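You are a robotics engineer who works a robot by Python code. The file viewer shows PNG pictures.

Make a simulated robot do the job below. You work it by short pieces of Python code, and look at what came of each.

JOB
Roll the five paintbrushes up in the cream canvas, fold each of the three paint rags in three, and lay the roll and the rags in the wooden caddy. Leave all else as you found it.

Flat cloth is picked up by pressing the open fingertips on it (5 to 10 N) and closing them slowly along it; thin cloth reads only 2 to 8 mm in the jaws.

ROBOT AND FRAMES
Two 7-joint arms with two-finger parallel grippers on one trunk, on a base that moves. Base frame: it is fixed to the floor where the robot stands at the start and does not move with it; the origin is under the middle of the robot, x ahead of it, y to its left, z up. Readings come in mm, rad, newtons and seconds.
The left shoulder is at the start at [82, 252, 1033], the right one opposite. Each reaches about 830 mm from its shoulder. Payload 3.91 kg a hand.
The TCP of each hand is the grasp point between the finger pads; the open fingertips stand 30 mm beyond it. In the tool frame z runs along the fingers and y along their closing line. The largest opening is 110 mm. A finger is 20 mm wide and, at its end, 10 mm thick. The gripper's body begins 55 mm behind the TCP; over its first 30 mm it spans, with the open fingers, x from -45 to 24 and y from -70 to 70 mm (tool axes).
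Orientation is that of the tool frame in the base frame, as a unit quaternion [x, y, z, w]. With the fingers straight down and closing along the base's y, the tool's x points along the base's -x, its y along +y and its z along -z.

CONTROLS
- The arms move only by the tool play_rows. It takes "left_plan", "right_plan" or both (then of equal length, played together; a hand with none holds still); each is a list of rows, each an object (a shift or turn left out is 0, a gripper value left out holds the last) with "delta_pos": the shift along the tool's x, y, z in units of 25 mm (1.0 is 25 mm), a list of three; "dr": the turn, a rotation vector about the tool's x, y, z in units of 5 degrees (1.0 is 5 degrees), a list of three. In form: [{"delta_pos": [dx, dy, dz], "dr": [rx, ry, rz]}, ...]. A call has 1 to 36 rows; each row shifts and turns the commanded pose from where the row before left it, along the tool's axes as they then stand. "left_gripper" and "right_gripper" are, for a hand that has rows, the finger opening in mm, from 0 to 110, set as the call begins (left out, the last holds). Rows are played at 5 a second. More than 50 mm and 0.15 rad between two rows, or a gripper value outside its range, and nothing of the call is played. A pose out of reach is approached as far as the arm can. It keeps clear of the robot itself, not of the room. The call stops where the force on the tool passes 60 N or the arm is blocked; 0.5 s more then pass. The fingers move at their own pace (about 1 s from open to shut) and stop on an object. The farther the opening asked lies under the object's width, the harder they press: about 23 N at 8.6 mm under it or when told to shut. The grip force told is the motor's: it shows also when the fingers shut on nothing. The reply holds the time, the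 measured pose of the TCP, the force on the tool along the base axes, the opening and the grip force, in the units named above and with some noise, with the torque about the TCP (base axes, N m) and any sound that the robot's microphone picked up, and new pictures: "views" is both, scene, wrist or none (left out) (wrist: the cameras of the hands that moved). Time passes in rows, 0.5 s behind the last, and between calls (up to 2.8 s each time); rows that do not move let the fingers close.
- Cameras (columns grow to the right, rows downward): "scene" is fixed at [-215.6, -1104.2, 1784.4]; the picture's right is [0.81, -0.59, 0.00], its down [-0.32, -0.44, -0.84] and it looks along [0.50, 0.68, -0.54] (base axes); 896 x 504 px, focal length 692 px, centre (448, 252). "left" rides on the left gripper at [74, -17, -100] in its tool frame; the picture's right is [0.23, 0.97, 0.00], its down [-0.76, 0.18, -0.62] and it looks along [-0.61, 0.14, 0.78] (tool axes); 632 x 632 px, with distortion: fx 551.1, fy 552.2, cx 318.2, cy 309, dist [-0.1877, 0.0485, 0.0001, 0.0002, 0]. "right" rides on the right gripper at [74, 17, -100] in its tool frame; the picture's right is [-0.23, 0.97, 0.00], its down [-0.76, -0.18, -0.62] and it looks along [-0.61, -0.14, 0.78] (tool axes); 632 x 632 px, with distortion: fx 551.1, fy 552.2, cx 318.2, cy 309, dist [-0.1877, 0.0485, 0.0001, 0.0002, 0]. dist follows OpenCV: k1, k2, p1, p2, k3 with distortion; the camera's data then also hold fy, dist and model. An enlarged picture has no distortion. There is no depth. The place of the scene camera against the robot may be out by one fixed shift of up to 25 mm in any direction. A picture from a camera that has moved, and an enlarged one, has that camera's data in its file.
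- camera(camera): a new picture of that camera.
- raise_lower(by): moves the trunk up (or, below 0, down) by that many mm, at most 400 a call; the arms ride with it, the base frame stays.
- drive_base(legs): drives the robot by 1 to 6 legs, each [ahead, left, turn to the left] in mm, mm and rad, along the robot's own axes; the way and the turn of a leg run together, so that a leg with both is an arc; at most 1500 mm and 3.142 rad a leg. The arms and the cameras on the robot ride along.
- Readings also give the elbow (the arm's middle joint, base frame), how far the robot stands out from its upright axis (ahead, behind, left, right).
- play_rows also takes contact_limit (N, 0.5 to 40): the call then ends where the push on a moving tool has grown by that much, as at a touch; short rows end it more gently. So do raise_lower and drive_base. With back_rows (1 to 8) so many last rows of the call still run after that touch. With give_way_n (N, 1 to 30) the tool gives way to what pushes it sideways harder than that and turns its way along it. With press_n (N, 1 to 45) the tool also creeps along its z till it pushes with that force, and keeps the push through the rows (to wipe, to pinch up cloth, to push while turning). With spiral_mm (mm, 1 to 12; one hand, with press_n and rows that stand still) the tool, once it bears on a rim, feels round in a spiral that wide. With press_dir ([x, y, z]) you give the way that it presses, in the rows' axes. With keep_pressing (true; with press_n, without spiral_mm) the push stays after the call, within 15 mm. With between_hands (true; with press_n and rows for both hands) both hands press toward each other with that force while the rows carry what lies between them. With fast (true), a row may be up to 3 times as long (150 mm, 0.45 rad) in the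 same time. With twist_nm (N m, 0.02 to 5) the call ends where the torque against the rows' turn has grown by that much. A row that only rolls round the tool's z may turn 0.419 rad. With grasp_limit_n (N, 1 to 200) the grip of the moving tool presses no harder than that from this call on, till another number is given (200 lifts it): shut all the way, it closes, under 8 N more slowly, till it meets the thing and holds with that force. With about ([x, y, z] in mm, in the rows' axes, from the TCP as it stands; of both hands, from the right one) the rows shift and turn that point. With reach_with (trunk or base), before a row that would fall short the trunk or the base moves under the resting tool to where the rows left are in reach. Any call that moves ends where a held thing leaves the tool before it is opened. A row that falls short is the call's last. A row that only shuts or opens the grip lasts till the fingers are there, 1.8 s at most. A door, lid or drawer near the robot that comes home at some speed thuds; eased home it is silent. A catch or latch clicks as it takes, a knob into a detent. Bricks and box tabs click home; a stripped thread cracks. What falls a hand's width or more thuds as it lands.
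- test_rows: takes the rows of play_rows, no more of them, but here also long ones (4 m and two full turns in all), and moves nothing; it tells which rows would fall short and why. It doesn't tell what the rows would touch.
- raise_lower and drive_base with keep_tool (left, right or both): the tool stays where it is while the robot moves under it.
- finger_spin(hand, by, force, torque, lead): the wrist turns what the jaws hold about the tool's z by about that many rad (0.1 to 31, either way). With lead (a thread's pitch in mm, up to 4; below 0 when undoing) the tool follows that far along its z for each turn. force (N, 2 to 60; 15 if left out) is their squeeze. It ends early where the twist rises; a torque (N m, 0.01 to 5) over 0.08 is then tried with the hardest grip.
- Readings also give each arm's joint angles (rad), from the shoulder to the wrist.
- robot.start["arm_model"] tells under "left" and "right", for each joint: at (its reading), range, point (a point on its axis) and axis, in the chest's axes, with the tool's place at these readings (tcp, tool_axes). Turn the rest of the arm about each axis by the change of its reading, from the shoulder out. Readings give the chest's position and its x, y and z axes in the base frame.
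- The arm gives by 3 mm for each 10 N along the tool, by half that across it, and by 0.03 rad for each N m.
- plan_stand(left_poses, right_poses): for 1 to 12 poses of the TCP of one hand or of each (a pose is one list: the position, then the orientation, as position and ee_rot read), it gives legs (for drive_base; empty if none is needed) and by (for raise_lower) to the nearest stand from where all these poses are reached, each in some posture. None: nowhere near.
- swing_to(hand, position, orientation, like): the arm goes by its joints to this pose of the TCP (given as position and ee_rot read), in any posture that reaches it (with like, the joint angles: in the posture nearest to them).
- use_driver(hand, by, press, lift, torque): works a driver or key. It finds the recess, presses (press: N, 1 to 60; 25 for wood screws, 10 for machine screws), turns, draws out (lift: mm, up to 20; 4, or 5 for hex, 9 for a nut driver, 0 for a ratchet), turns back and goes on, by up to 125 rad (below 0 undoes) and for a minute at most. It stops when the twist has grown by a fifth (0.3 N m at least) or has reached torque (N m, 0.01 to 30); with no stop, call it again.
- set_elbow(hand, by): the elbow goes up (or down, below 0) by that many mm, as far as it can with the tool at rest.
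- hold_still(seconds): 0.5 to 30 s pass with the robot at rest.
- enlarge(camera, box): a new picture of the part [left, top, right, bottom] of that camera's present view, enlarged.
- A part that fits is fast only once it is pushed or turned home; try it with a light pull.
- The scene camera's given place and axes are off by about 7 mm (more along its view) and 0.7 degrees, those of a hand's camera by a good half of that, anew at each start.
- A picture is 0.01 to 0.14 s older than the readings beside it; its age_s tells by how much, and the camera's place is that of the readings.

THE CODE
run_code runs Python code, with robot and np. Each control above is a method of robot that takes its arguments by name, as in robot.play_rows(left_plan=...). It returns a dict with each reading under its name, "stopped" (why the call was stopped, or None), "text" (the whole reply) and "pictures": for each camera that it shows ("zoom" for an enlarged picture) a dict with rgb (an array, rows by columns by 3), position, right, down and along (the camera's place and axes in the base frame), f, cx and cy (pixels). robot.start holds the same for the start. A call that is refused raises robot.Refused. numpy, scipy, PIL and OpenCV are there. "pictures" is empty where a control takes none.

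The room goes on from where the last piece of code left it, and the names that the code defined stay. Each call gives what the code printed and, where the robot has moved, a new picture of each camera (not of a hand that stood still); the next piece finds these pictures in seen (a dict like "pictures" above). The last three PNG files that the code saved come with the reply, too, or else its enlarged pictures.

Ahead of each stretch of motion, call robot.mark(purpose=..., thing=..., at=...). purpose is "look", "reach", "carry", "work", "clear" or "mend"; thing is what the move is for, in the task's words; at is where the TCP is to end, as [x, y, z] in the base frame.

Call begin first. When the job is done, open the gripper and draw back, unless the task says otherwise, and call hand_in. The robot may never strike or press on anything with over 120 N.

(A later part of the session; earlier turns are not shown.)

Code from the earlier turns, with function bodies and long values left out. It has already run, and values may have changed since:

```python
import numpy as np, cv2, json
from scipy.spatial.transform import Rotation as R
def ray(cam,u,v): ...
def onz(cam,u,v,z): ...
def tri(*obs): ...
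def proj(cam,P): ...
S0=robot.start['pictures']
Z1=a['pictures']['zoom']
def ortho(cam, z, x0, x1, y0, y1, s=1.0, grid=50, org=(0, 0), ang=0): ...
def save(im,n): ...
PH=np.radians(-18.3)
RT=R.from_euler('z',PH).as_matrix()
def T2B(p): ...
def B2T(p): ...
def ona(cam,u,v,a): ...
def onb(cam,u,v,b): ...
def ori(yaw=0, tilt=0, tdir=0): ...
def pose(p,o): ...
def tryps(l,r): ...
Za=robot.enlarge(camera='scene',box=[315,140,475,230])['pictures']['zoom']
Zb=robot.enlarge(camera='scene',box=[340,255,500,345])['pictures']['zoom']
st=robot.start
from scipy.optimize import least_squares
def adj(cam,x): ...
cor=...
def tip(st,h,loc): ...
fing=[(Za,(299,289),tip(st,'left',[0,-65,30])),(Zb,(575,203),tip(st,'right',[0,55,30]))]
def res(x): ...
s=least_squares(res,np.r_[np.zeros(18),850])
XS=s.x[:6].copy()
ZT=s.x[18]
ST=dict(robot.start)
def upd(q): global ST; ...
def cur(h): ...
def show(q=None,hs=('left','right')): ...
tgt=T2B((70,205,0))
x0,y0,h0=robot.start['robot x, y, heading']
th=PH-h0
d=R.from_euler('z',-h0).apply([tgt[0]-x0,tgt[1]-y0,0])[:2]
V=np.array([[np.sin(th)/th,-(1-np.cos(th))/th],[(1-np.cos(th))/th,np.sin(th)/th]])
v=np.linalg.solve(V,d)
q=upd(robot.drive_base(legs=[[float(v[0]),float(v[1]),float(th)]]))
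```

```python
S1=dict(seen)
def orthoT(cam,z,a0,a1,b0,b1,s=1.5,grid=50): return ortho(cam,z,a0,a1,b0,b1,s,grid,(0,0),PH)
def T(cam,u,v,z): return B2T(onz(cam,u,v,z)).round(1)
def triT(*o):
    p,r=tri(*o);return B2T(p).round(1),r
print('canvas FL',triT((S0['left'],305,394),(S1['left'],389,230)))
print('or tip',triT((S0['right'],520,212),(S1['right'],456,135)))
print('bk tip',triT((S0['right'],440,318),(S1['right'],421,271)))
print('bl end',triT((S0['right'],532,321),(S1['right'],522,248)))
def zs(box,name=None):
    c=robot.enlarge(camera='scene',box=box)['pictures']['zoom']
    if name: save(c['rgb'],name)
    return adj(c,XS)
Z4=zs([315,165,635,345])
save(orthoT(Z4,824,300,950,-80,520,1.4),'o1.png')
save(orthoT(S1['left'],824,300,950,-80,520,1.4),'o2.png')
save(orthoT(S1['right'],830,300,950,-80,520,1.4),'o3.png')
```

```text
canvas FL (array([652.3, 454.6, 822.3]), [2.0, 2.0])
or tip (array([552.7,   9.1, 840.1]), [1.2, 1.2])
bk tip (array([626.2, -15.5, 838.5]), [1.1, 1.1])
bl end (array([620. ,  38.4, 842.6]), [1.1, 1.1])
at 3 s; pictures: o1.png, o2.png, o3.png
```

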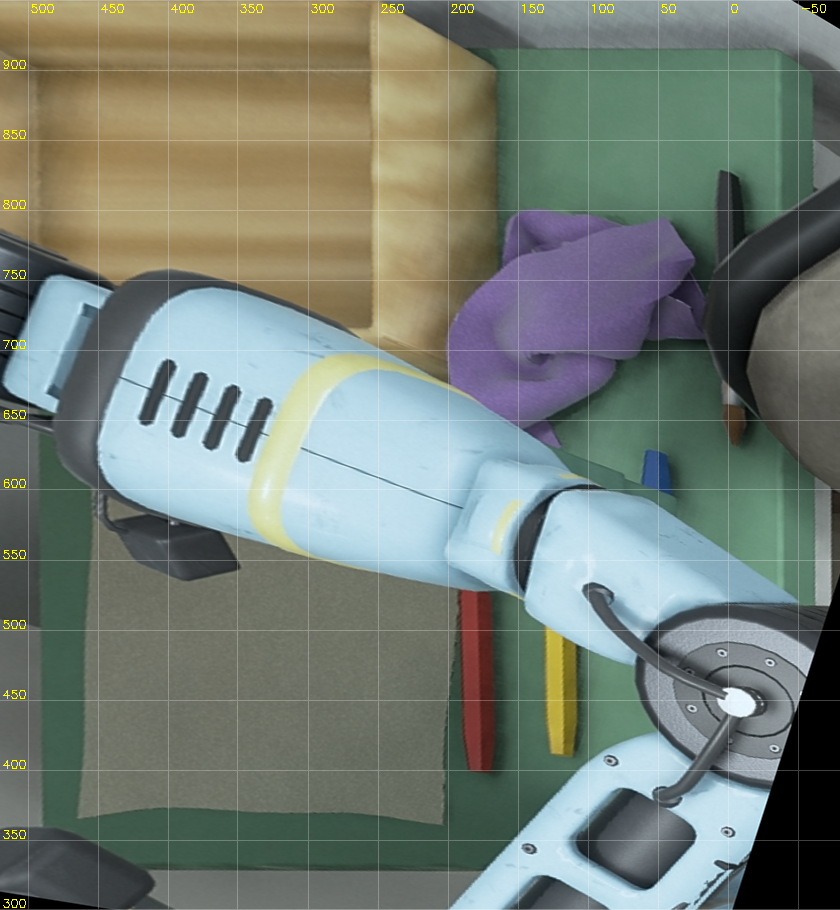

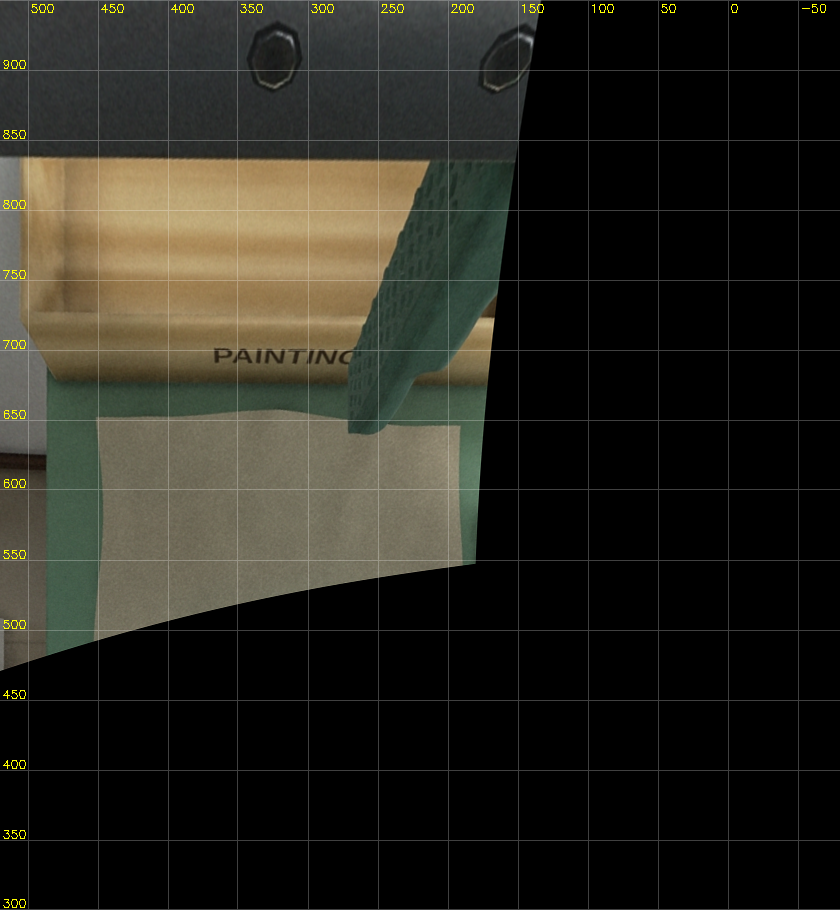

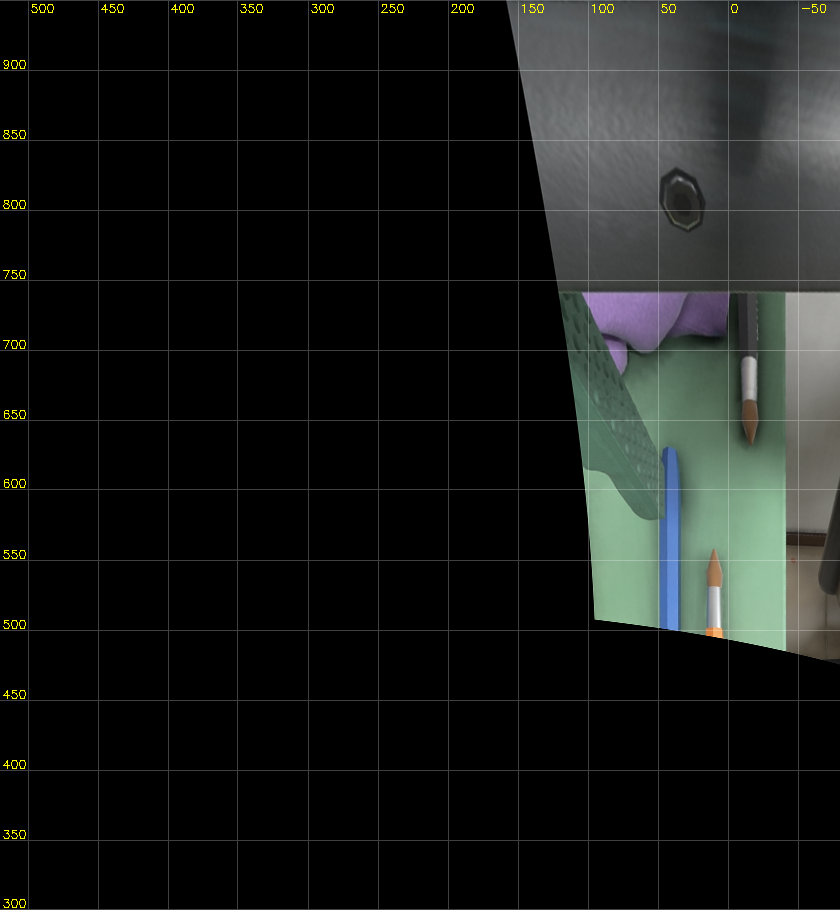

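```python
from scipy.spatial.transform import Slerp
def dense(wps,blend=25,m=24):
    # wps: list of (pT,R[,speed]); corner-blended dense path with a speed (mm per row) for each piece
    P=[np.array(w[0],float) for w in wps];O=[w[1] for w in wps];n=len(P)
    def at(u):
        i=min(int(u),n-2);t=u-i
        return P[i]*(1-t)+P[i+1]*t, O[i]*R.from_rotvec((O[i].inv()*O[i+1]).as_rotvec()*t)
    L=[max(np.linalg.norm(P[i+1]-P[i]),1e-6) for i in range(n-1)]
    out=[]
    for u in np.linspace(0,n-1,(n-1)*m+1):
        p,o=at(u);k=int(round(u))
        if 0<k<n-1 and blend>0:
            r=min(blend,L[k-1]/2,L[k]/2);u0=k-r/L[k-1];u1=k+r/L[k]
            if u0<u<u1:
                t=0.5*(u-u0)/(k-u0) if u<k else 0.5+0.5*(u-k)/(u1-k)
                p=(1-t)**2*at(u0)[0]+2*t*(1-t)*P[k]+t*t*at(u1)[0]
        out.append((p,o,min(int(np.ceil(u-1e-9)),n-1)))
    return out
def timing(D,wps,v,w):
    c=[0]
    for (p,o,_),(p2,o2,k) in zip(D[:-1],D[1:]):
        vv=wps[k][2] if len(wps[k])>2 else v
        c.append(c[-1]+max(np.linalg.norm(p2-p)/vv,(o.inv()*o2).magnitude()/w,1e-6))
    return np.array(c)
def sample(D,c,N,ease=True):
    out=[]
    for j in range(1,N+1):
        if ease and N>=4:
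            wt=np.ones(N);wt[0]=wt[-1]=0.5;s=np.cumsum(wt)[j-1]/wt.sum()
        else: s=j/N
        x=np.interp(s*c[-1],c,np.arange(len(c)));i=min(int(x),len(D)-2);t=x-i
        out.append((D[i][0]*(1-t)+D[i+1][0]*t,D[i][1]*R.from_rotvec((D[i][1].inv()*D[i+1][1]).as_rotvec()*t)))
    return out
def torows(start,seq):
    p,o=start;rows=[]
    for p2,o2 in seq:
        dp=o.inv().apply(T2B(np.array(p2)-p))/25;dr=np.degrees((o.inv()*o2).as_rotvec())/5
        rows.append({'delta_pos':[float(x) for x in dp],'dr':[float(x) for x in dr]});p,o=np.array(p2),o2
    return rows
ZERO={'delta_pos':[0,0,0],'dr':[0,0,0]}
def plan(L=None,Rr=None,v=40,w=0.135,blend=25,ease=True,sync=False,starts=None):
    res={};Ns={}
    for h,wp in (('left',L),('right',Rr)):
        if wp is None: continue
        s=(starts or {}).get(h) or cur(h)
        wps=[s]+list(wp);D=dense(wps,blend);c=timing(D,wps,v,w)
        res[h]=(s,D,c);n=max(1,int(np.ceil(c[-1]-1e-3)));Ns[h]=n+(1 if ease and n>=3 else 0)
    N=max(Ns.values());rows={}
    for h,(s,D,c) in res.items():
        n=N if sync else Ns[h]
        rows[h+'_plan']=torows(s,sample(D,c,n,ease))+[ZERO]*(N-n)
    return rows
def test(L=None,Rr=None,**k):
    rows=plan(L,Rr,**k)
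    if len(next(iter(rows.values())))>36:
        k=dict(k);k.update(v=120,w=0.4);rows=plan(L,Rr,**k)
    try: print(robot.test_rows(**rows)['text'])
    except Exception as e: print('ERR',e)
def go(L=None,Rr=None,gl=None,gr=None,v=40,w=0.135,blend=25,ease=True,sync=False,hold=0,pre=0,quiet=False,**kw):
    rows=plan(L,Rr,v,w,blend,ease,sync)
    for k in rows: rows[k]=[ZERO]*pre+rows[k]+[ZERO]*hold
    N=len(next(iter(rows.values())))
    if gl is not None: kw['left_gripper']=float(gl)
    if gr is not None: kw['right_gripper']=float(gr)
    for i in range(0,N,36):
        q=upd(robot.play_rows(**{k:r[i:i+36] for k,r in rows.items()},**kw))
        if q.get('stopped'): break
    if not quiet or q.get('stopped'): show(q,[k[:-5] for k in rows])
    for k in ('sound','sounds'):
        if k in q: print('SOUND',q[k])
    return q
def grip(gl=None,gr=None,n=1,**kw):
    if gl is not None: kw.update(left_plan=[ZERO]*n,left_gripper=float(gl))
    if gr is not None: kw.update(right_plan=[ZERO]*n,right_gripper=float(gr))
    q=upd(robot.play_rows(**kw));show(q,[h for h,g in (('left',gl),('right',gr)) if g is not None]);return q
def mark(pu,th,p): robot.mark(purpose=pu,thing=th,at=[float(x) for x in T2B(p)])
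for y in (90,-90):
    print('right yaw',y);test(None,[((400,230,900),ori(y*0.6)),((380,230,852),ori(y)),((640,230,852),ori(y))])
for y in (90,-90):
    print('left yaw',y);test([((400,430,900),ori(y*0.6)),((380,430,852),ori(y)),((640,430,852),ori(y))],None)
for d in (110,95,80):
    print('both',d);test([((400,460,900),ori(80)),((380,328+d,852),ori(90)),((640,328+d,852),ori(90))],[((400,180,900),ori(-80)),((380,328-d,852),ori(-90)),((640,328-d,852),ori(-90))],sync=True)
print('black');test(None,[((735,-15,900),ori(0)),((735,-15,852),ori(0))])
```

```text
right yaw 90
right hand would fall short: row 16, 17, 18, 19, 20 (row 16: joint 7 at its end (1 is at the shoulder); short by 21.0 mm and 0.0 rad; another posture of the arm reaches the last pose; with reach_with the robot looks for a place from which the rows are in reach)
right yaw -90
every row is in reach
left yaw 90
left hand would fall short: row 8, 9, 10, 11 (row 8: joint 4 at its end (1 is at the shoulder); short by 9.0 mm and 0.052 rad; another posture of the arm reaches the last pose; with reach_with the robot looks for a place from which the rows are in reach)
left yaw -90
left hand would fall short: row 8, 9, 10, 11, 13, 14, 15, 16, 17, 18, 19 (row 8: joint 4 at its end (1 is at the shoulder); short by 9.0 mm and 0.052 rad; another posture of the arm reaches the last pose; with reach_with the robot looks for a place from which the rows are in reach)
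both 110
left hand would fall short: row 12 (row 12: joint 4 at its end (1 is at the shoulder); short by 26.0 mm and 0.105 rad; another posture of the arm reaches the last pose; with reach_with the robot looks for a place from which the rows are in reach)
both 95
left hand would fall short: row 12, 13 (row 12: joint 4 at its end (1 is at the shoulder); short by 28.0 mm and 0.105 rad; another posture of the arm reaches the last pose; with reach_with the robot looks for a place from which the rows are in reach)
both 80
left hand would fall short: row 12, 13 (row 12: joint 4 at its end (1 is at the shoulder); short by 32.0 mm and 0.105 rad; another posture of the arm reaches the last pose; with reach_with the robot looks for a place from which the rows are in reach)
black
every row is in reach
at 3 s; pictures: scene
```

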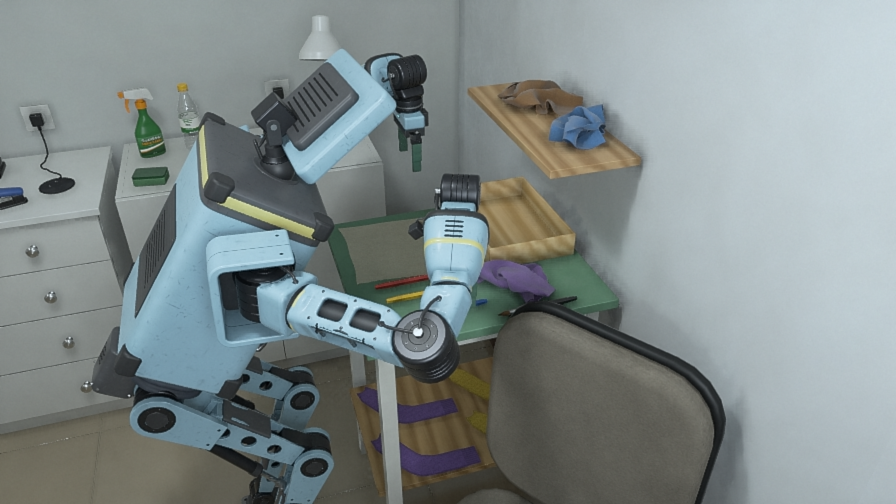

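```python
AM=robot.start['arm_model']
def fk(h,q,cp=None,ca=None):
    m=AM[h];Rm=np.eye(3);t=np.zeros(3);pts=[]
    for i in range(7):
        p=np.array(m['point'][i]);ax=np.array(m['axis'][i]);pts.append(Rm@p+t)
        Ri=cv2.Rodrigues(ax/np.linalg.norm(ax)*(q[i]-m['at'][i]))[0]
        t=Rm@(p-Ri@p)+t;Rm=Rm@Ri
    tcp=Rm@np.array(m['tcp'])+t;O=Rm@np.array(m['tool_axes']).T
    cp=np.array(ST['chest position']) if cp is None else cp
    C=np.array(ST['chest axes']).T if ca is None else ca
    return RT.T@(cp+C@tcp),C@O,[RT.T@(cp+C@p) for p in pts]
for h in ('left','right'):
    p,O,pts=fk(h,ST[h+'_joint angles']);print(p,cur(h)[0],np.round(pts))
def ik(h,p,o,q0=None,cp=None,ca=None,mg=0.03):
    rg=np.array(AM[h]['range']);q0=np.clip(np.array(ST[h+'_joint angles'] if q0 is None else q0),rg[:,0]+mg+1e-3,rg[:,1]-mg-1e-3)
    def f(q):
        pp,O,_=fk(h,q,cp,ca);return np.r_[pp-p,200*R.from_matrix(O.T@o.as_matrix()).as_rotvec(),1.0*(q-q0)]
    s=least_squares(f,q0,bounds=(rg[:,0]+mg,rg[:,1]-mg));return s.x,np.linalg.norm(s.fun[:6])
np.set_printoptions(precision=2)
for dz,dx,pit in ((0,0,34),(100,-20,28),(150,-30,24)):
    cp=np.array(ST['chest position'])+T2B((dx,0,dz));ca=RT@R.from_euler('y',pit,degrees=True).as_matrix()
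    print('dz',dz)
    for h,p,o in [('left',(380,430,852),ori(90)),('left',(380,430,852),ori(-90)),('left',(560,430,852),ori(-90)),('left',(650,430,852),ori(-90)),('right',(380,230,852),ori(90)),('right',(650,230,852),ori(90)),('right',(735,-15,852),ori(0)),('left',(800,420,870),ori(90,15,0)),('right',(800,240,870),ori(-90,15,0)),('left',(830,330,1200),ori(0,50,0))]:
        qq,e=ik(h,np.array(p),o,cp=cp,ca=ca);print(h,p,round(e,1),qq,fk(h,qq,cp,ca)[2][3].round())
```

```text
[ 543.7  373.3 1064.2] [ 543.9  373.5 1064.3] [[ 156.  383. 1033.]
 [ 155.  453. 1033.]
 [ 234.  512. 1054.]
 [ 430.  625. 1117.]
 [ 483.  553. 1167.]
 [ 543.  372. 1254.]
 [ 543.  373. 1199.]]
[525.  -49.9 981.5] [524.8 -50.3 981.4] [[ 156.   19. 1033.]
 [ 156.  -51. 1033.]
 [ 220. -128. 1029.]
 [ 388. -291. 1034.]
 [ 450. -223. 1082.]
 [ 524.  -50. 1171.]
 [ 524.  -50. 1116.]]
dz 0
left (380, 430, 852) 28.5 [ 1.87  1.02 -1.21  2.48 -1.48  1.78 -0.11] [350. 721. 985.]
left (380, 430, 852) 45.4 [ 1.78  0.83 -1.1   2.48 -1.48  1.98 -2.97] [386. 682. 953.]
left (560, 430, 852) 79.8 [ 2.92  0.54 -2.54  2.25 -1.7   0.85 -2.97] [ 387.  611. 1216.]
left (650, 430, 852) 106.2 [ 2.83  0.48 -2.54  2.02 -1.77  0.79 -2.97] [ 410.  592. 1201.]
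right (380, 230, 852) 0.0 [ 1.98  0.09 -1.4   2.15 -1.65  1.8  -2.69] [485. -53. 976.]
right (650, 230, 852) 83.8 [ 2.44  0.11 -1.93  1.58 -1.57  1.19 -2.97] [ 480.  -58. 1114.]
right (735, -15, 852) 0.0 [ 2.06  0.44 -1.32  1.08 -1.75  1.7  -2.53] [ 468. -166. 1007.]
left (800, 420, 870) 0.0 [ 2.15  0.4  -1.47  0.95 -1.77  1.42 -1.01] [ 474.  555. 1033.]
right (800, 240, 870) 14.4 [ 2.18 -0.36 -1.45  0.19 -1.83  1.34 -1.01] [ 456.   96. 1042.]
left (830, 330, 1200) 0.0 [ 2.64  0.17 -1.51  0.78 -1.85  1.29 -2.51] [ 451.  481. 1188.]
dz 100
left (380, 430, 852) 2.7 [ 1.64  1.06 -1.51  2.48 -1.93  1.55 -0.15] [ 310.  729. 1059.]
left (380, 430, 852) 11.9 [ 2.54  0.7  -2.54  2.48 -1.88  0.93 -2.97] [ 384.  656. 1235.]
left (560, 430, 852) 65.3 [ 2.52  0.53 -2.54  2.09 -1.88  0.8  -2.97] [ 413.  606. 1245.]
left (650, 430, 852) 93.5 [ 2.47  0.45 -2.54  1.85 -1.91  0.71 -2.97] [ 428.  584. 1233.]
right (380, 230, 852) 0.0 [ 1.76  0.15 -1.63  2.06 -1.88  1.62 -2.8 ] [ 456.  -69. 1036.]
right (650, 230, 852) 81.4 [ 2.33 -0.04 -2.28  1.49 -1.57  0.82 -2.97] [ 462.  -14. 1204.]
right (735, -15, 852) 0.0 [ 1.84  0.35 -1.4   0.87 -1.79  1.51 -2.64] [ 453. -137. 1068.]
left (800, 420, 870) 0.0 [ 1.92  0.29 -1.54  0.72 -1.77  1.22 -1.11] [ 461.  520. 1090.]
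right (800, 240, 870) 31.1 [ 1.91 -0.35 -1.48  0.19 -1.89  1.13 -1.  ] [ 437.   91. 1091.]
left (830, 330, 1200) 0.0 [ 2.38  0.27 -1.55  0.99 -1.97  1.18 -2.34] [ 449.  512. 1239.]
dz 150
left (380, 430, 852) 0.0 [ 1.47  1.03 -1.57  2.39 -2.08  1.47 -0.19] [ 298.  724. 1088.]
left (380, 430, 852) 4.8 [ 2.3   0.72 -2.54  2.4  -2.04  0.91 -2.97] [ 383.  661. 1242.]
left (560, 430, 852) 61.0 [ 2.31  0.51 -2.54  1.98 -1.96  0.75 -2.97] [ 419.  600. 1258.]
left (650, 430, 852) 89.8 [ 2.27  0.43 -2.54  1.74 -1.98  0.66 -2.97] [ 432.  578. 1247.]
right (380, 230, 852) 0.0 [ 1.64  0.15 -1.73  1.97 -1.97  1.52 -2.86] [ 440.  -72. 1069.]
right (650, 230, 852) 81.4 [ 2.2  -0.12 -2.42  1.41 -1.57  0.67 -2.97] [ 453.    8. 1233.]
right (735, -15, 852) 0.0 [ 1.71  0.25 -1.43  0.66 -1.79  1.4  -2.74] [ 446. -106. 1100.]
left (800, 420, 870) 0.0 [ 1.78  0.15 -1.58  0.43 -1.7   1.12 -1.26] [ 454.  475. 1117.]
right (800, 240, 870) 44.2 [ 1.76 -0.33 -1.54  0.19 -1.88  1.02 -0.99] [ 424.   87. 1117.]
left (830, 330, 1200) 0.0 [ 2.24  0.28 -1.59  1.03 -2.02  1.11 -2.28] [ 446.  517. 1267.]
at 3 s; pictures: none, as the robot has not moved
```

```python
mark('reach','paintbrushes',cur('right')[0])
q=upd(robot.raise_lower(by=130,keep_tool='both'));print(q['text']);show(q)
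for d in (110,95,80):
    print('both',d);test([((400,460,900),ori(80)),((380,328+d,852),ori(90)),((640,328+d,852),ori(90))],[((400,180,900),ori(-80)),((380,328-d,852),ori(-90)),((640,328-d,852),ori(-90))],sync=True)
print('black');test(None,[((735,-15,900),ori(0)),((735,-15,852),ori(0))])
print('orange');test(None,[((430,11,900),ori(0)),((430,11,852),ori(0))])
```

```text
clock: 5.1
left_position: [633.6, 183.9, 1063.3]
left_ee_rot: [0.159, 0.987, 0.002, 0.0]
left_ft_force: [0.0, -0.2, -0.1]
left_moment: [0.03, 0.0, 0.0]
left_grip_width: 110.2
left_gripper_force: 0.1
left_joint angles: [2.084, 0.684, -1.395, 1.864, -1.44, 1.775, -1.946]
left_elbow: [587.1, 481.0, 1188.1]
right_position: [482.2, -212.2, 980.6]
right_ee_rot: [0.156, 0.988, 0.002, 0.001]
right_ft_force: [0.1, 0.1, 0.2]
right_moment: [-0.01, 0.02, 0.0]
right_grip_width: 110.2
right_gripper_force: 0.0
right_joint angles: [1.754, 0.93, -1.234, 2.021, -1.642, 1.752, -2.087]
right_elbow: [238.0, -394.9, 1114.9]
trunk travel left (down, up): [-424.0, 90.0]
robot x, y, heading: [132.1, 163.8, -0.314]
stands out: [520.0, 280.0, 510.0, 580.0]
chest position: [171.4, 155.3, 1168.0]
chest axes: [[0.8643, -0.284, -0.4152], [0.3121, 0.95, 0.0], [0.3944, -0.1296, 0.9097]]
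left T [ 543.8  373.5 1063.3] z [-0.0, 0.0, -1.0] x [-1.0, 0.0, 0.0] F [ 0.1 -0.2 -0.1] w 110.2 gf 0.1 elb [ 406.  641. 1188.] q [2.084, 0.684, -1.395, 1.864, -1.44, 1.775, -1.946]
right T [524.4 -50.1 980.6] z [0.0, 0.0, -1.0] x [-1.0, -0.01, -0.0] F [0.1 0.1 0.2] w 110.2 gf 0.0 elb [ 350. -300. 1115.] q [1.754, 0.93, -1.234, 2.021, -1.642, 1.752, -2.087]
both 110
every row is in reach
both 95
every row is in reach
both 80
every row is in reach
black
every row is in reach
orange
every row is in reach
at 5 s; pictures: scene
```

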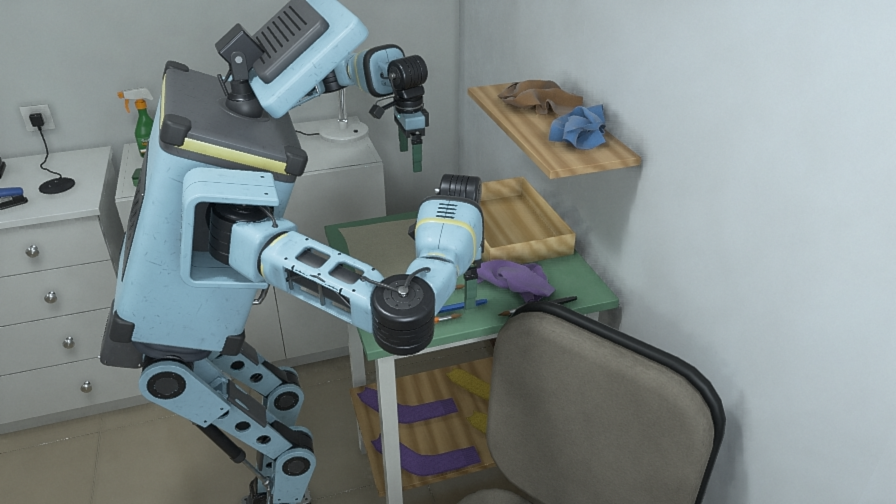

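```python
mark('reach','blue paintbrush',(562,41,856))
q=go(L=[((460,590,980),ori(80))],Rr=[((562,41,905),ori(0))],gr=27,gl=40,views='wrist')
C1=q['pictures']['right']
save(orthoT(C1,831,480,700,-60,160,3,10),'o1.png')
```

```text
left T [459.9 589.7 980.6] z [0.01, -0.01, -1.0] x [-0.18, -0.98, 0.0] F [0.4 0.1 0.1] w 39.8 gf 0.1 elb [ 214.  777. 1158.] q [1.887, 1.408, -1.424, 2.159, -1.564, 1.606, -1.0]
right T [562.1  40.6 905.5] z [0.01, 0.0, -1.0] x [-1.0, -0.01, -0.01] F [ 0.1 -0.1  0. ] w 27.2 gf 0.0 elb [ 404. -224. 1076.] q [1.663, 0.637, -1.342, 1.806, -1.827, 1.655, -2.019]
at 8 s; pictures: scene, right, left, o1.png
```

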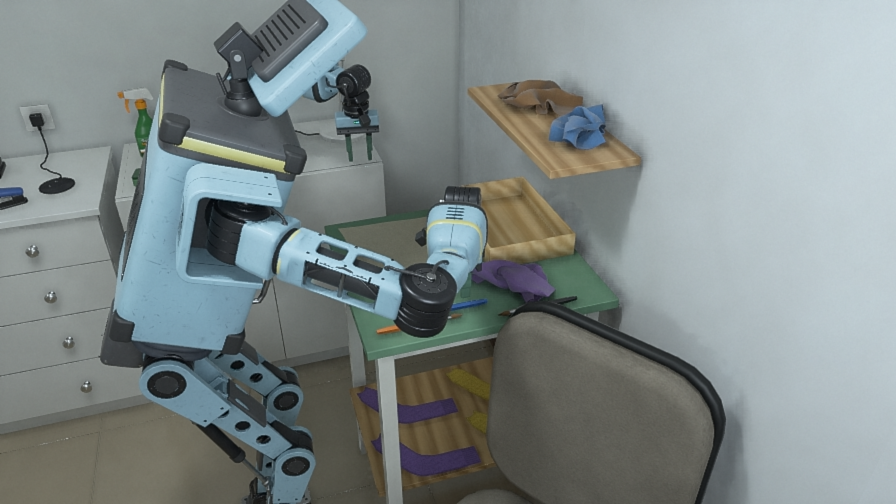

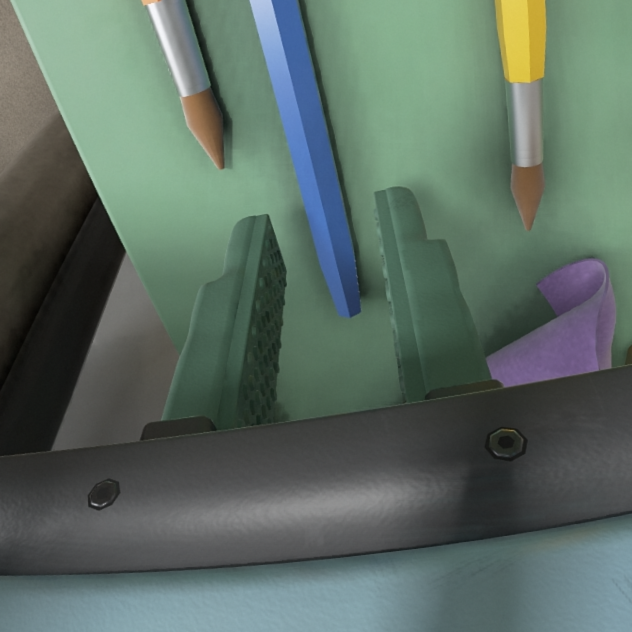

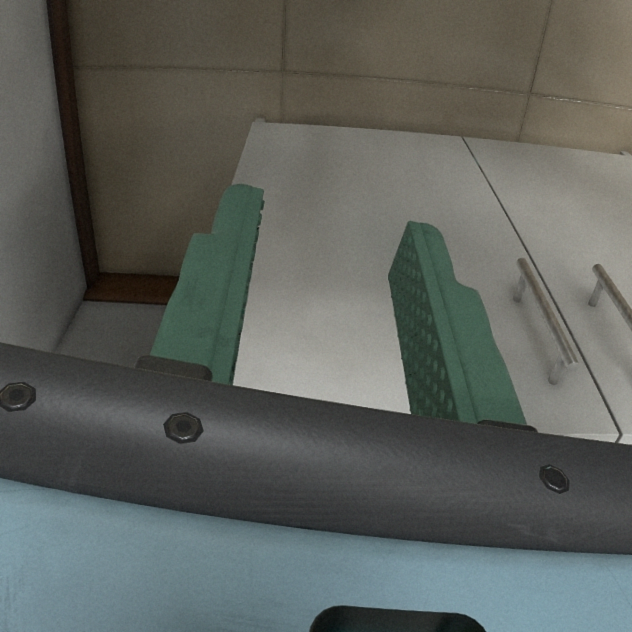

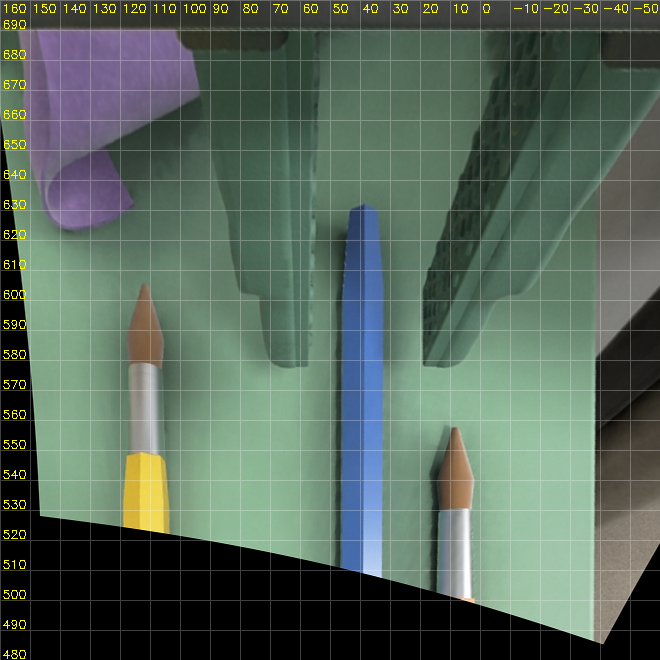

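```python
print('or tip',triT((C1,222,168),(S1['right'],456,135),(S0['right'],520,212)))
q=go(Rr=[((564,39.8,870),ori(0))],v=25,quiet=True)
q=go(Rr=[((564,39.8,846),ori(0))],v=3,ease=False,contact_limit=3);print(q['text'])
```

```text
or tip (array([554.5,  10.2, 836.9]), [0.6, 1.1, 1.5])
STOPPED: stopped in row 4 (right hand): the force on the tool changed by as much as was asked; the commanded pose now lies on the row's line, as far along as the tool got
right T [564.3  39.7 864.2] z [-0.01, -0.0, -1.0] x [-1.0, 0.0, 0.01] F [-0.4  0.5  0.4] w 27.2 gf 0.3 elb [ 400. -220. 1059.] q [1.606, 0.623, -1.379, 1.754, -1.883, 1.592, -2.039]
clock: 10.2
left_position: [621.5, 415.8, 980.9]
left_ee_rot: [-0.514, 0.858, -0.003, 0.001]
left_ft_force: [0.3, 0.0, 0.0]
left_moment: [-0.02, 0.09, -0.05]
left_grip_width: 39.8
left_gripper_force: 0.1
left_joint angles: [1.885, 1.408, -1.424, 2.161, -1.564, 1.607, -0.993]
left_elbow: [446.0, 670.9, 1158.1]
right_position: [548.2, -139.5, 864.2]
right_ee_rot: [0.161, 0.987, -0.001, -0.003]
right_ft_force: [-0.2, 0.6, 0.4]
right_moment: [-0.03, 0.03, 0.02]
right_grip_width: 27.2
right_gripper_force: 0.3
right_joint angles: [1.606, 0.623, -1.379, 1.754, -1.883, 1.592, -2.039]
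right_elbow: [311.0, -335.0, 1058.8]
right joints allow a turn about the tool's z of: [5.236, -0.873]
trunk travel left (down, up): [-424.0, 91.0]
robot x, y, heading: [132.1, 163.8, -0.314]
stands out: [540.0, 280.0, 640.0, 490.0]
chest position: [170.5, 155.8, 1170.3]
chest axes: [[0.8662, -0.2846, -0.4107], [0.3121, 0.9501, 0.0], [0.3902, -0.1282, 0.9118]]
stopped in row 4 (right hand): the force on the tool changed by as much as was asked; the commanded pose now lies on the row's line, as far along as the tool got
at 10 s; pictures: scene, right
```

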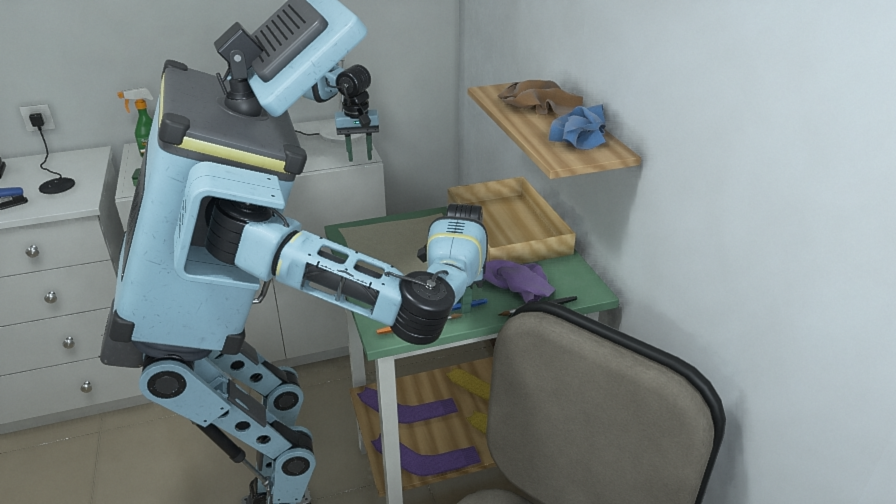

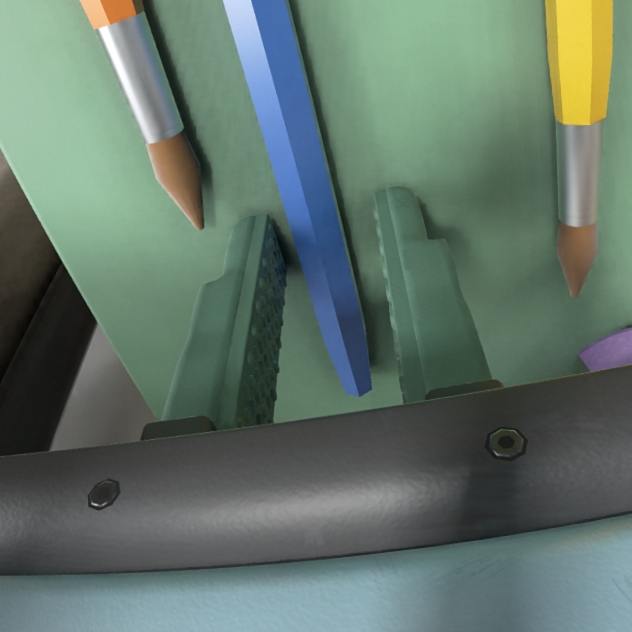

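```python
C2=q['pictures']['right']
print('or tip',triT((C2,200,229),(C1,222,168),(S1['right'],456,135),(S0['right'],520,212)))
print('y tip',triT((C2,575,297),(C1,529,230)))
q=go(Rr=[((564,39.7,865.3),ori(0))],gr=8,hold=2,views='wrist')
```

```text
Traceback (most recent call last):
  File "code16", line 2, in <module>
    C2=q['pictures']['right']
       ~~~~~~~~~~~~~^^^^^^^^^
KeyError: 'right'
at 10 s; pictures: none, as the robot has not moved
```

```python
C2=seen['right']
print('or tip',triT((C2,200,229),(C1,222,168),(S1['right'],456,135),(S0['right'],520,212)))
print('y tip',triT((C2,575,297),(C1,529,230)))
q=go(Rr=[((564,39.7,865.3),ori(0))],gr=8,hold=2)
```

```text
or tip (array([554.5,  10.1, 837.6]), [0.8, 0.6, 0.9, 1.7])
y tip (array([599.4, 109.2, 840.1]), [0.2, 0.2])
right T [563.9  39.5 864.9] z [0.01, 0.0, -1.0] x [-1.0, -0.0, -0.01] F [ 0.   0.3 -0.1] w 13.9 gf 13.7 elb [ 399. -223. 1059.] q [1.604, 0.63, -1.377, 1.766, -1.89, 1.585, -2.042]
at 11 s; pictures: scene, right
```

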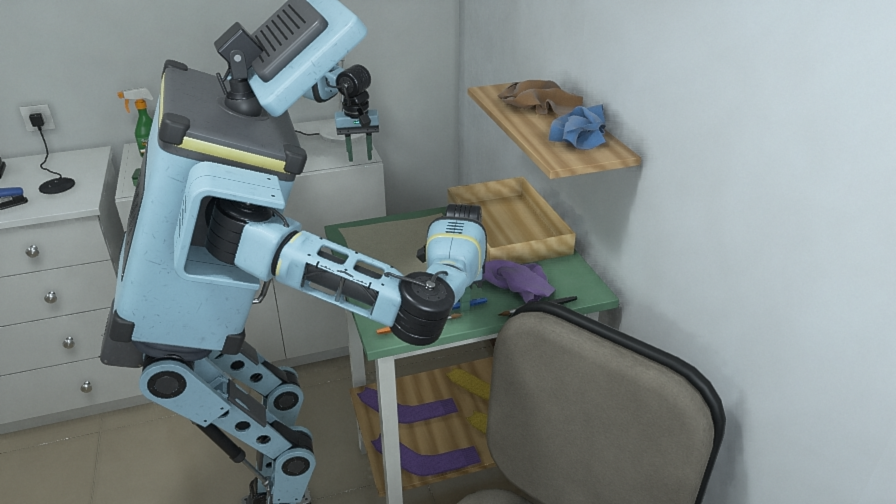

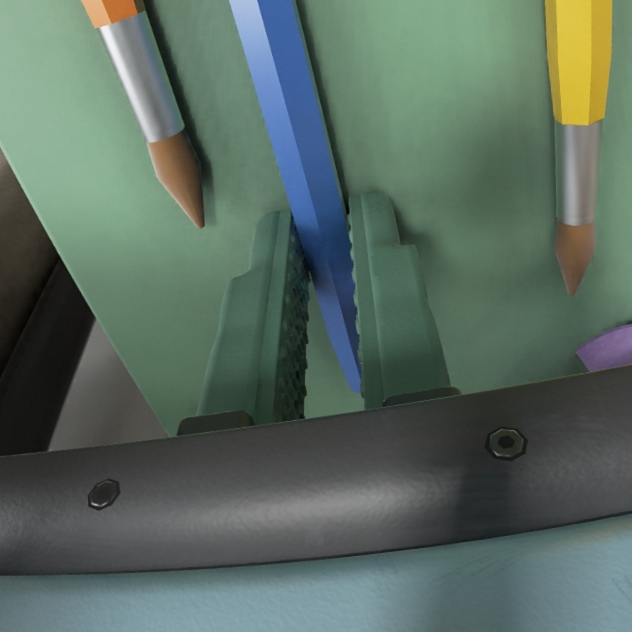

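```python
ZT=833.0
Zc=robot.enlarge(camera='scene',box=[400,260,560,350])['pictures']['zoom'];save(Zc['rgb'],'z1.png')
Zd=robot.enlarge(camera='scene',box=[290,120,450,210])['pictures']['zoom'];save(Zd['rgb'],'z2.png')
def res2(x): return res(np.r_[x,ZT])
s=least_squares(res2,np.zeros(18));print(s.x.round(2),s.cost)
XS=s.x[:6].copy();XL=s.x[6:12]
for n,(u,v,dz) in dict(red0=(198,183,7),red1=(515,120,7),y0=(261,258,7),y1=(588,195,7),bl_tip=(359,349,7),or0=(206,430,7),or_tip=(686,335,7),can_nr=(96,165,2)).items(): print(n,T(adj(Zb,XS),u,v,ZT+dz))
for n,(u,v,dz) in dict(nl=(41,180,0),fr=(836,378,0),cad_fr_bot=(717,255,0),can_nl=(78,186,2),bk0=(725,373,7)).items(): print(n,T(adj(Z1,XS),u,v,ZT+dz))
for n,(u,v) in dict(FL=(389,230),FR=(23,152),Fm=(200,199),cadL=(414,268)).items(): print(n,T(S1['left'],u,v,ZT+1))
print('NL',T(S0['left'],531,147,ZT+1),'red tip',T(S0['left'],8,203,ZT+7))
```

```text
[ 14.86  18.33 -26.46  -0.4   -0.27  -0.39  -1.97  -3.18   4.27  -0.43   0.01  -0.05   0.07  -0.79   0.13  -0.06  -0.02  -0.04] 8.432512301568355
red0 [397.1 162.1 840. ]
red1 [532.1 166.1 840. ]
y0 [409.2 105.5 840. ]
y1 [544.7 106.8 840. ]
bl_tip [430.9  38.4 840. ]
or0 [364.5   8.9 840. ]
or_tip [552.4   8.9 840. ]
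can_nr [361.7 193.7 835. ]
nl [335.6 477.2 833. ]
fr [905.2 -35.4 833. ]
cad_fr_bot [896.5 162.2 833. ]
can_nl [367.  452.1 835. ]
bk0 [815.8  -9.8 840. ]
FL [647.2 449.7 834. ]
FR [641.3 196.8 834. ]
Fm [652.6 319.  834. ]
cadL [673.4 477.3 834. ]
NL [366.4 457.6 834. ] red tip [579.6 174.3 840. ]
at 11 s; pictures: z1.png, z2.png
```

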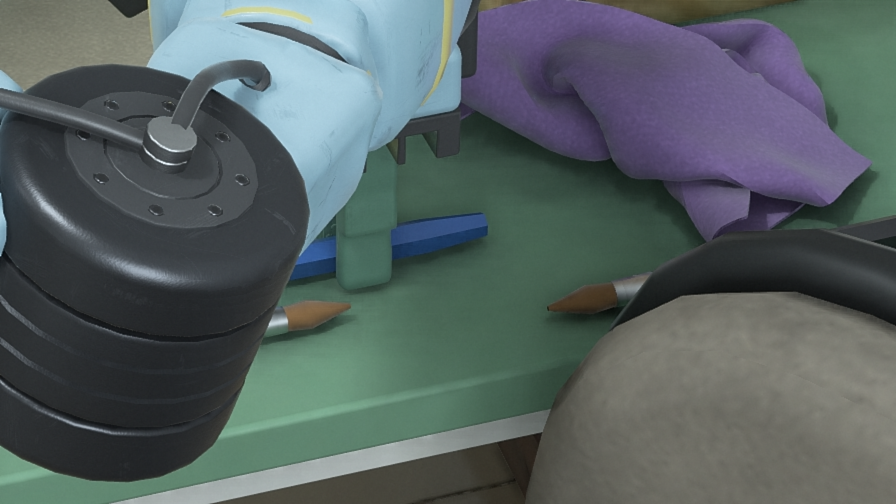

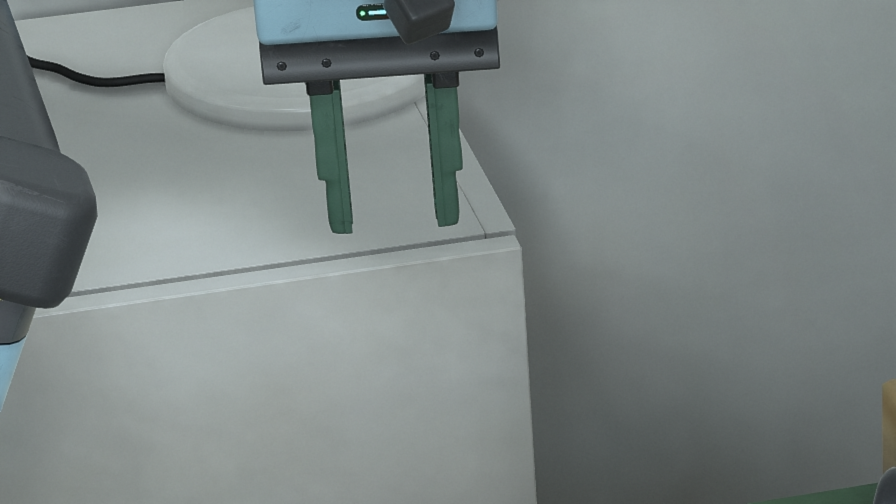

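```python
AC=473.0;BC=324.0
mark('carry','blue paintbrush',(AC-14.8,BC-35,868))
q=go(Rr=[((560,45,912),ori(-3),25),((AC-12,BC-50,912),ori(-88)),((AC-14.8,BC-35,885),ori(-90),20),((AC-14.8,BC-35,868),ori(-90),10)],views='wrist')
C3=q['pictures']['right']
save(orthoT(C3,841,380,560,150,400,3,10),'o1.png')
```

```text
right T [458.  289.4 867.4] z [-0.0, -0.0, -1.0] x [-0.0, 1.0, -0.0] F [ 0.2 -0.3  0.2] w 13.9 gf 14.0 elb [ 440.  -18. 1037.] q [1.599, -0.007, -1.485, 1.632, -1.962, 1.676, 0.03]
at 15 s; pictures: scene, right, o1.png
```

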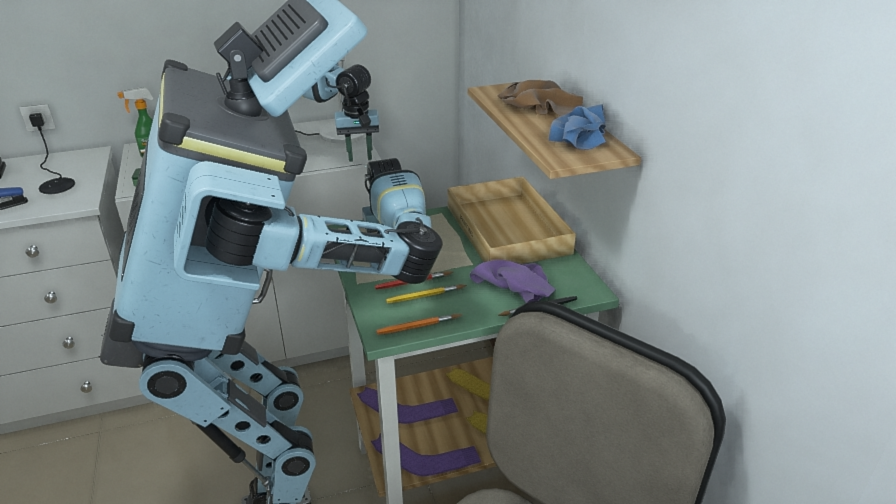

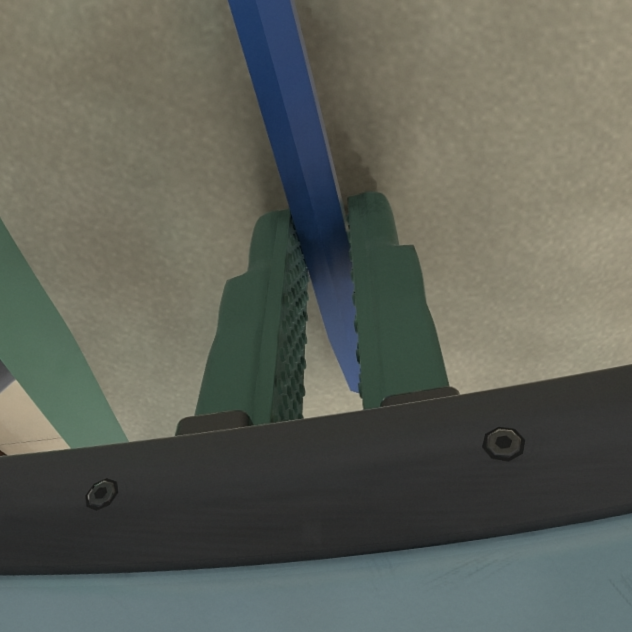

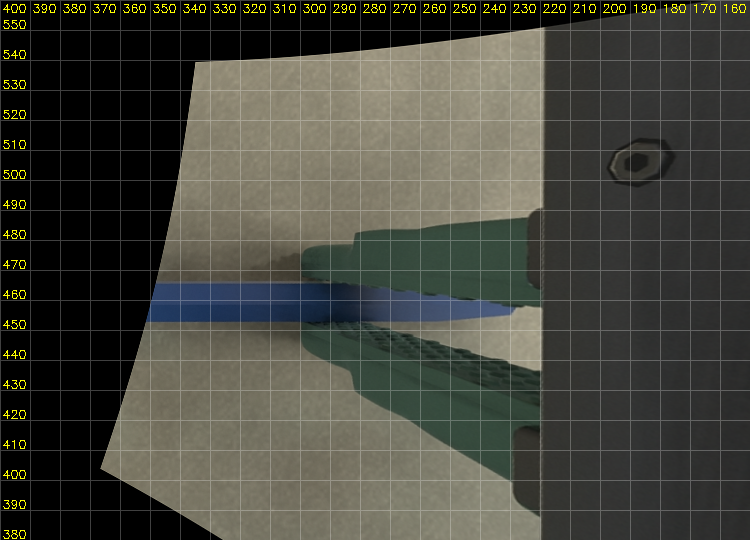

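```python
mark('clear','blue paintbrush',(458,289,905))
q=go(Rr=[((458,289,900),ori(-90),22)],gr=27,pre=2,ease=False,quiet=True,views='wrist')
C3=q['pictures']['right']
mark('reach','orange paintbrush',(450,10,865))
q=go(Rr=[((456,270,915),ori(-86)),((450,10,915),ori(0)),((450,10,880),ori(0),22),((450,10,865.3),ori(0),12)],views='wrist')
C4=q['pictures']['right']
save(orthoT(C3,841,380,560,150,400,3,10),'o1.png')
save(orthoT(C4,840,380,600,-60,140,3,10),'o2.png')
```

```text
right T [448.8   9.4 865.5] z [0.01, -0.0, -1.0] x [-1.0, 0.0, -0.01] F [0.1 0.6 0. ] w 26.9 gf 0.7 elb [ 358. -284. 1087.] q [1.67, 0.866, -1.574, 2.218, -1.894, 1.501, -1.772]
at 20 s; pictures: scene, right, o1.png, o2.png
```

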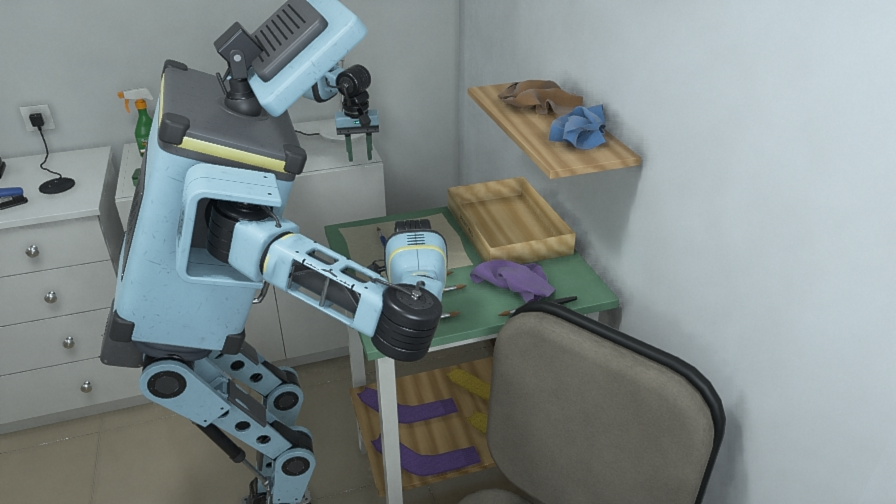

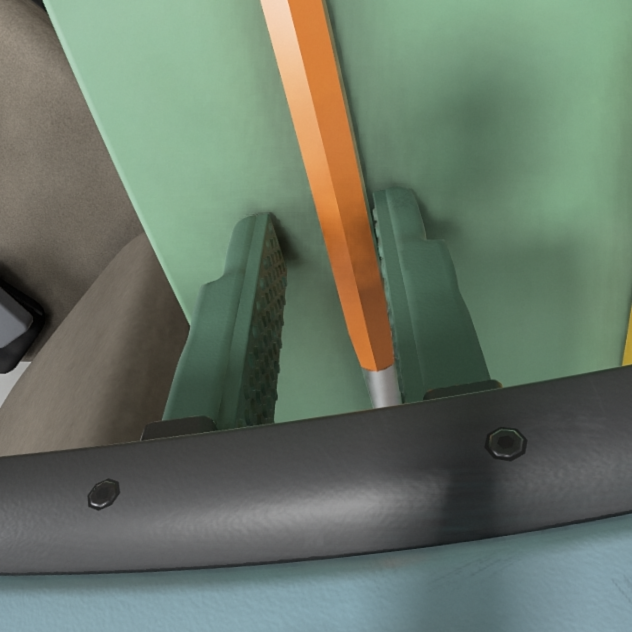

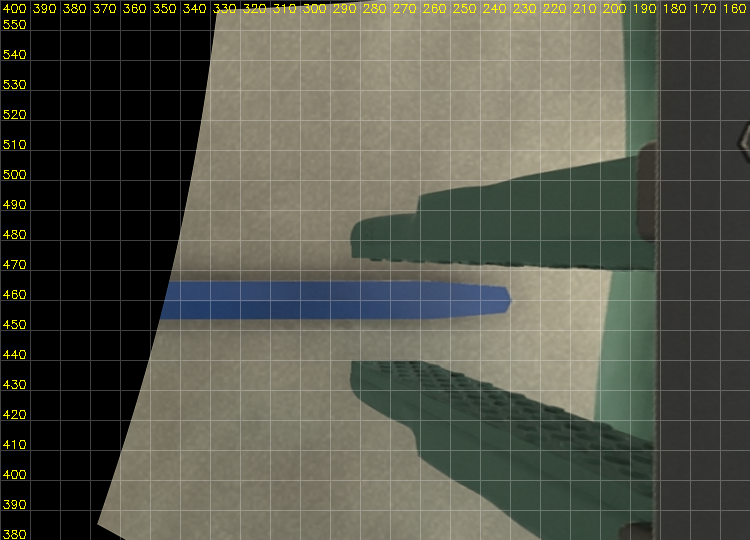

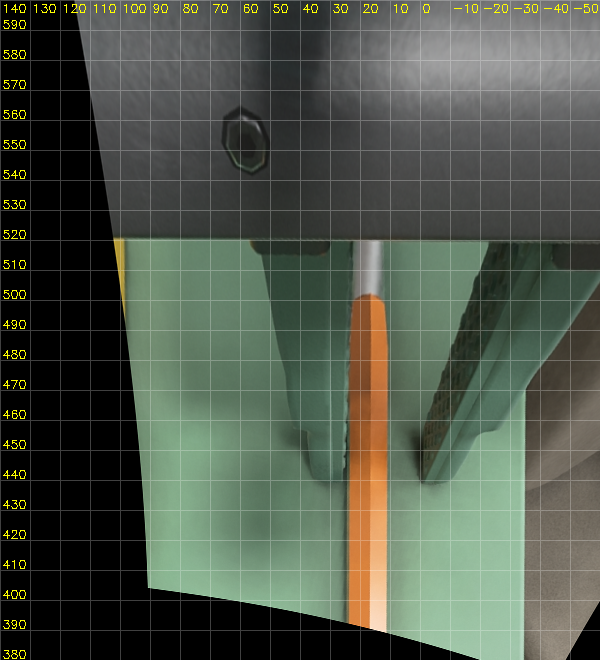

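```python
q=go(Rr=[((449,15.5,865.3),ori(0))],gr=8,hold=2)
assert 11<ST['right_grip_width']<16
mark('carry','orange paintbrush',(AC+14.8,BC+10,868))
q=go(Rr=[((450,20,912),ori(-3),25),((AC+14.8,BC+10,915),ori(-90)),((AC+14.8,BC+10,890),ori(-90),15)],views='wrist')
C3=q['pictures']['right']
save(orthoT(C3,841,400,560,180,420,3,10),'o1.png')
```

```text
right T [449.6  15.  865.8] z [-0.0, -0.0, -1.0] x [-1.0, 0.0, 0.0] F [-0.1  0.3  0.1] w 12.2 gf 9.7 elb [ 362. -279. 1086.] q [1.67, 0.846, -1.571, 2.21, -1.883, 1.504, -1.765]
right T [486.4 334.4 890.2] z [-0.0, -0.0, -1.0] x [-0.0, 1.0, -0.0] F [ 0.1 -0.2  0.2] w 12.2 gf 10.5 elb [ 440.   30. 1062.] q [1.669, -0.154, -1.463, 1.389, -1.915, 1.665, -0.063]
at 24 s; pictures: scene, right, o1.png
```

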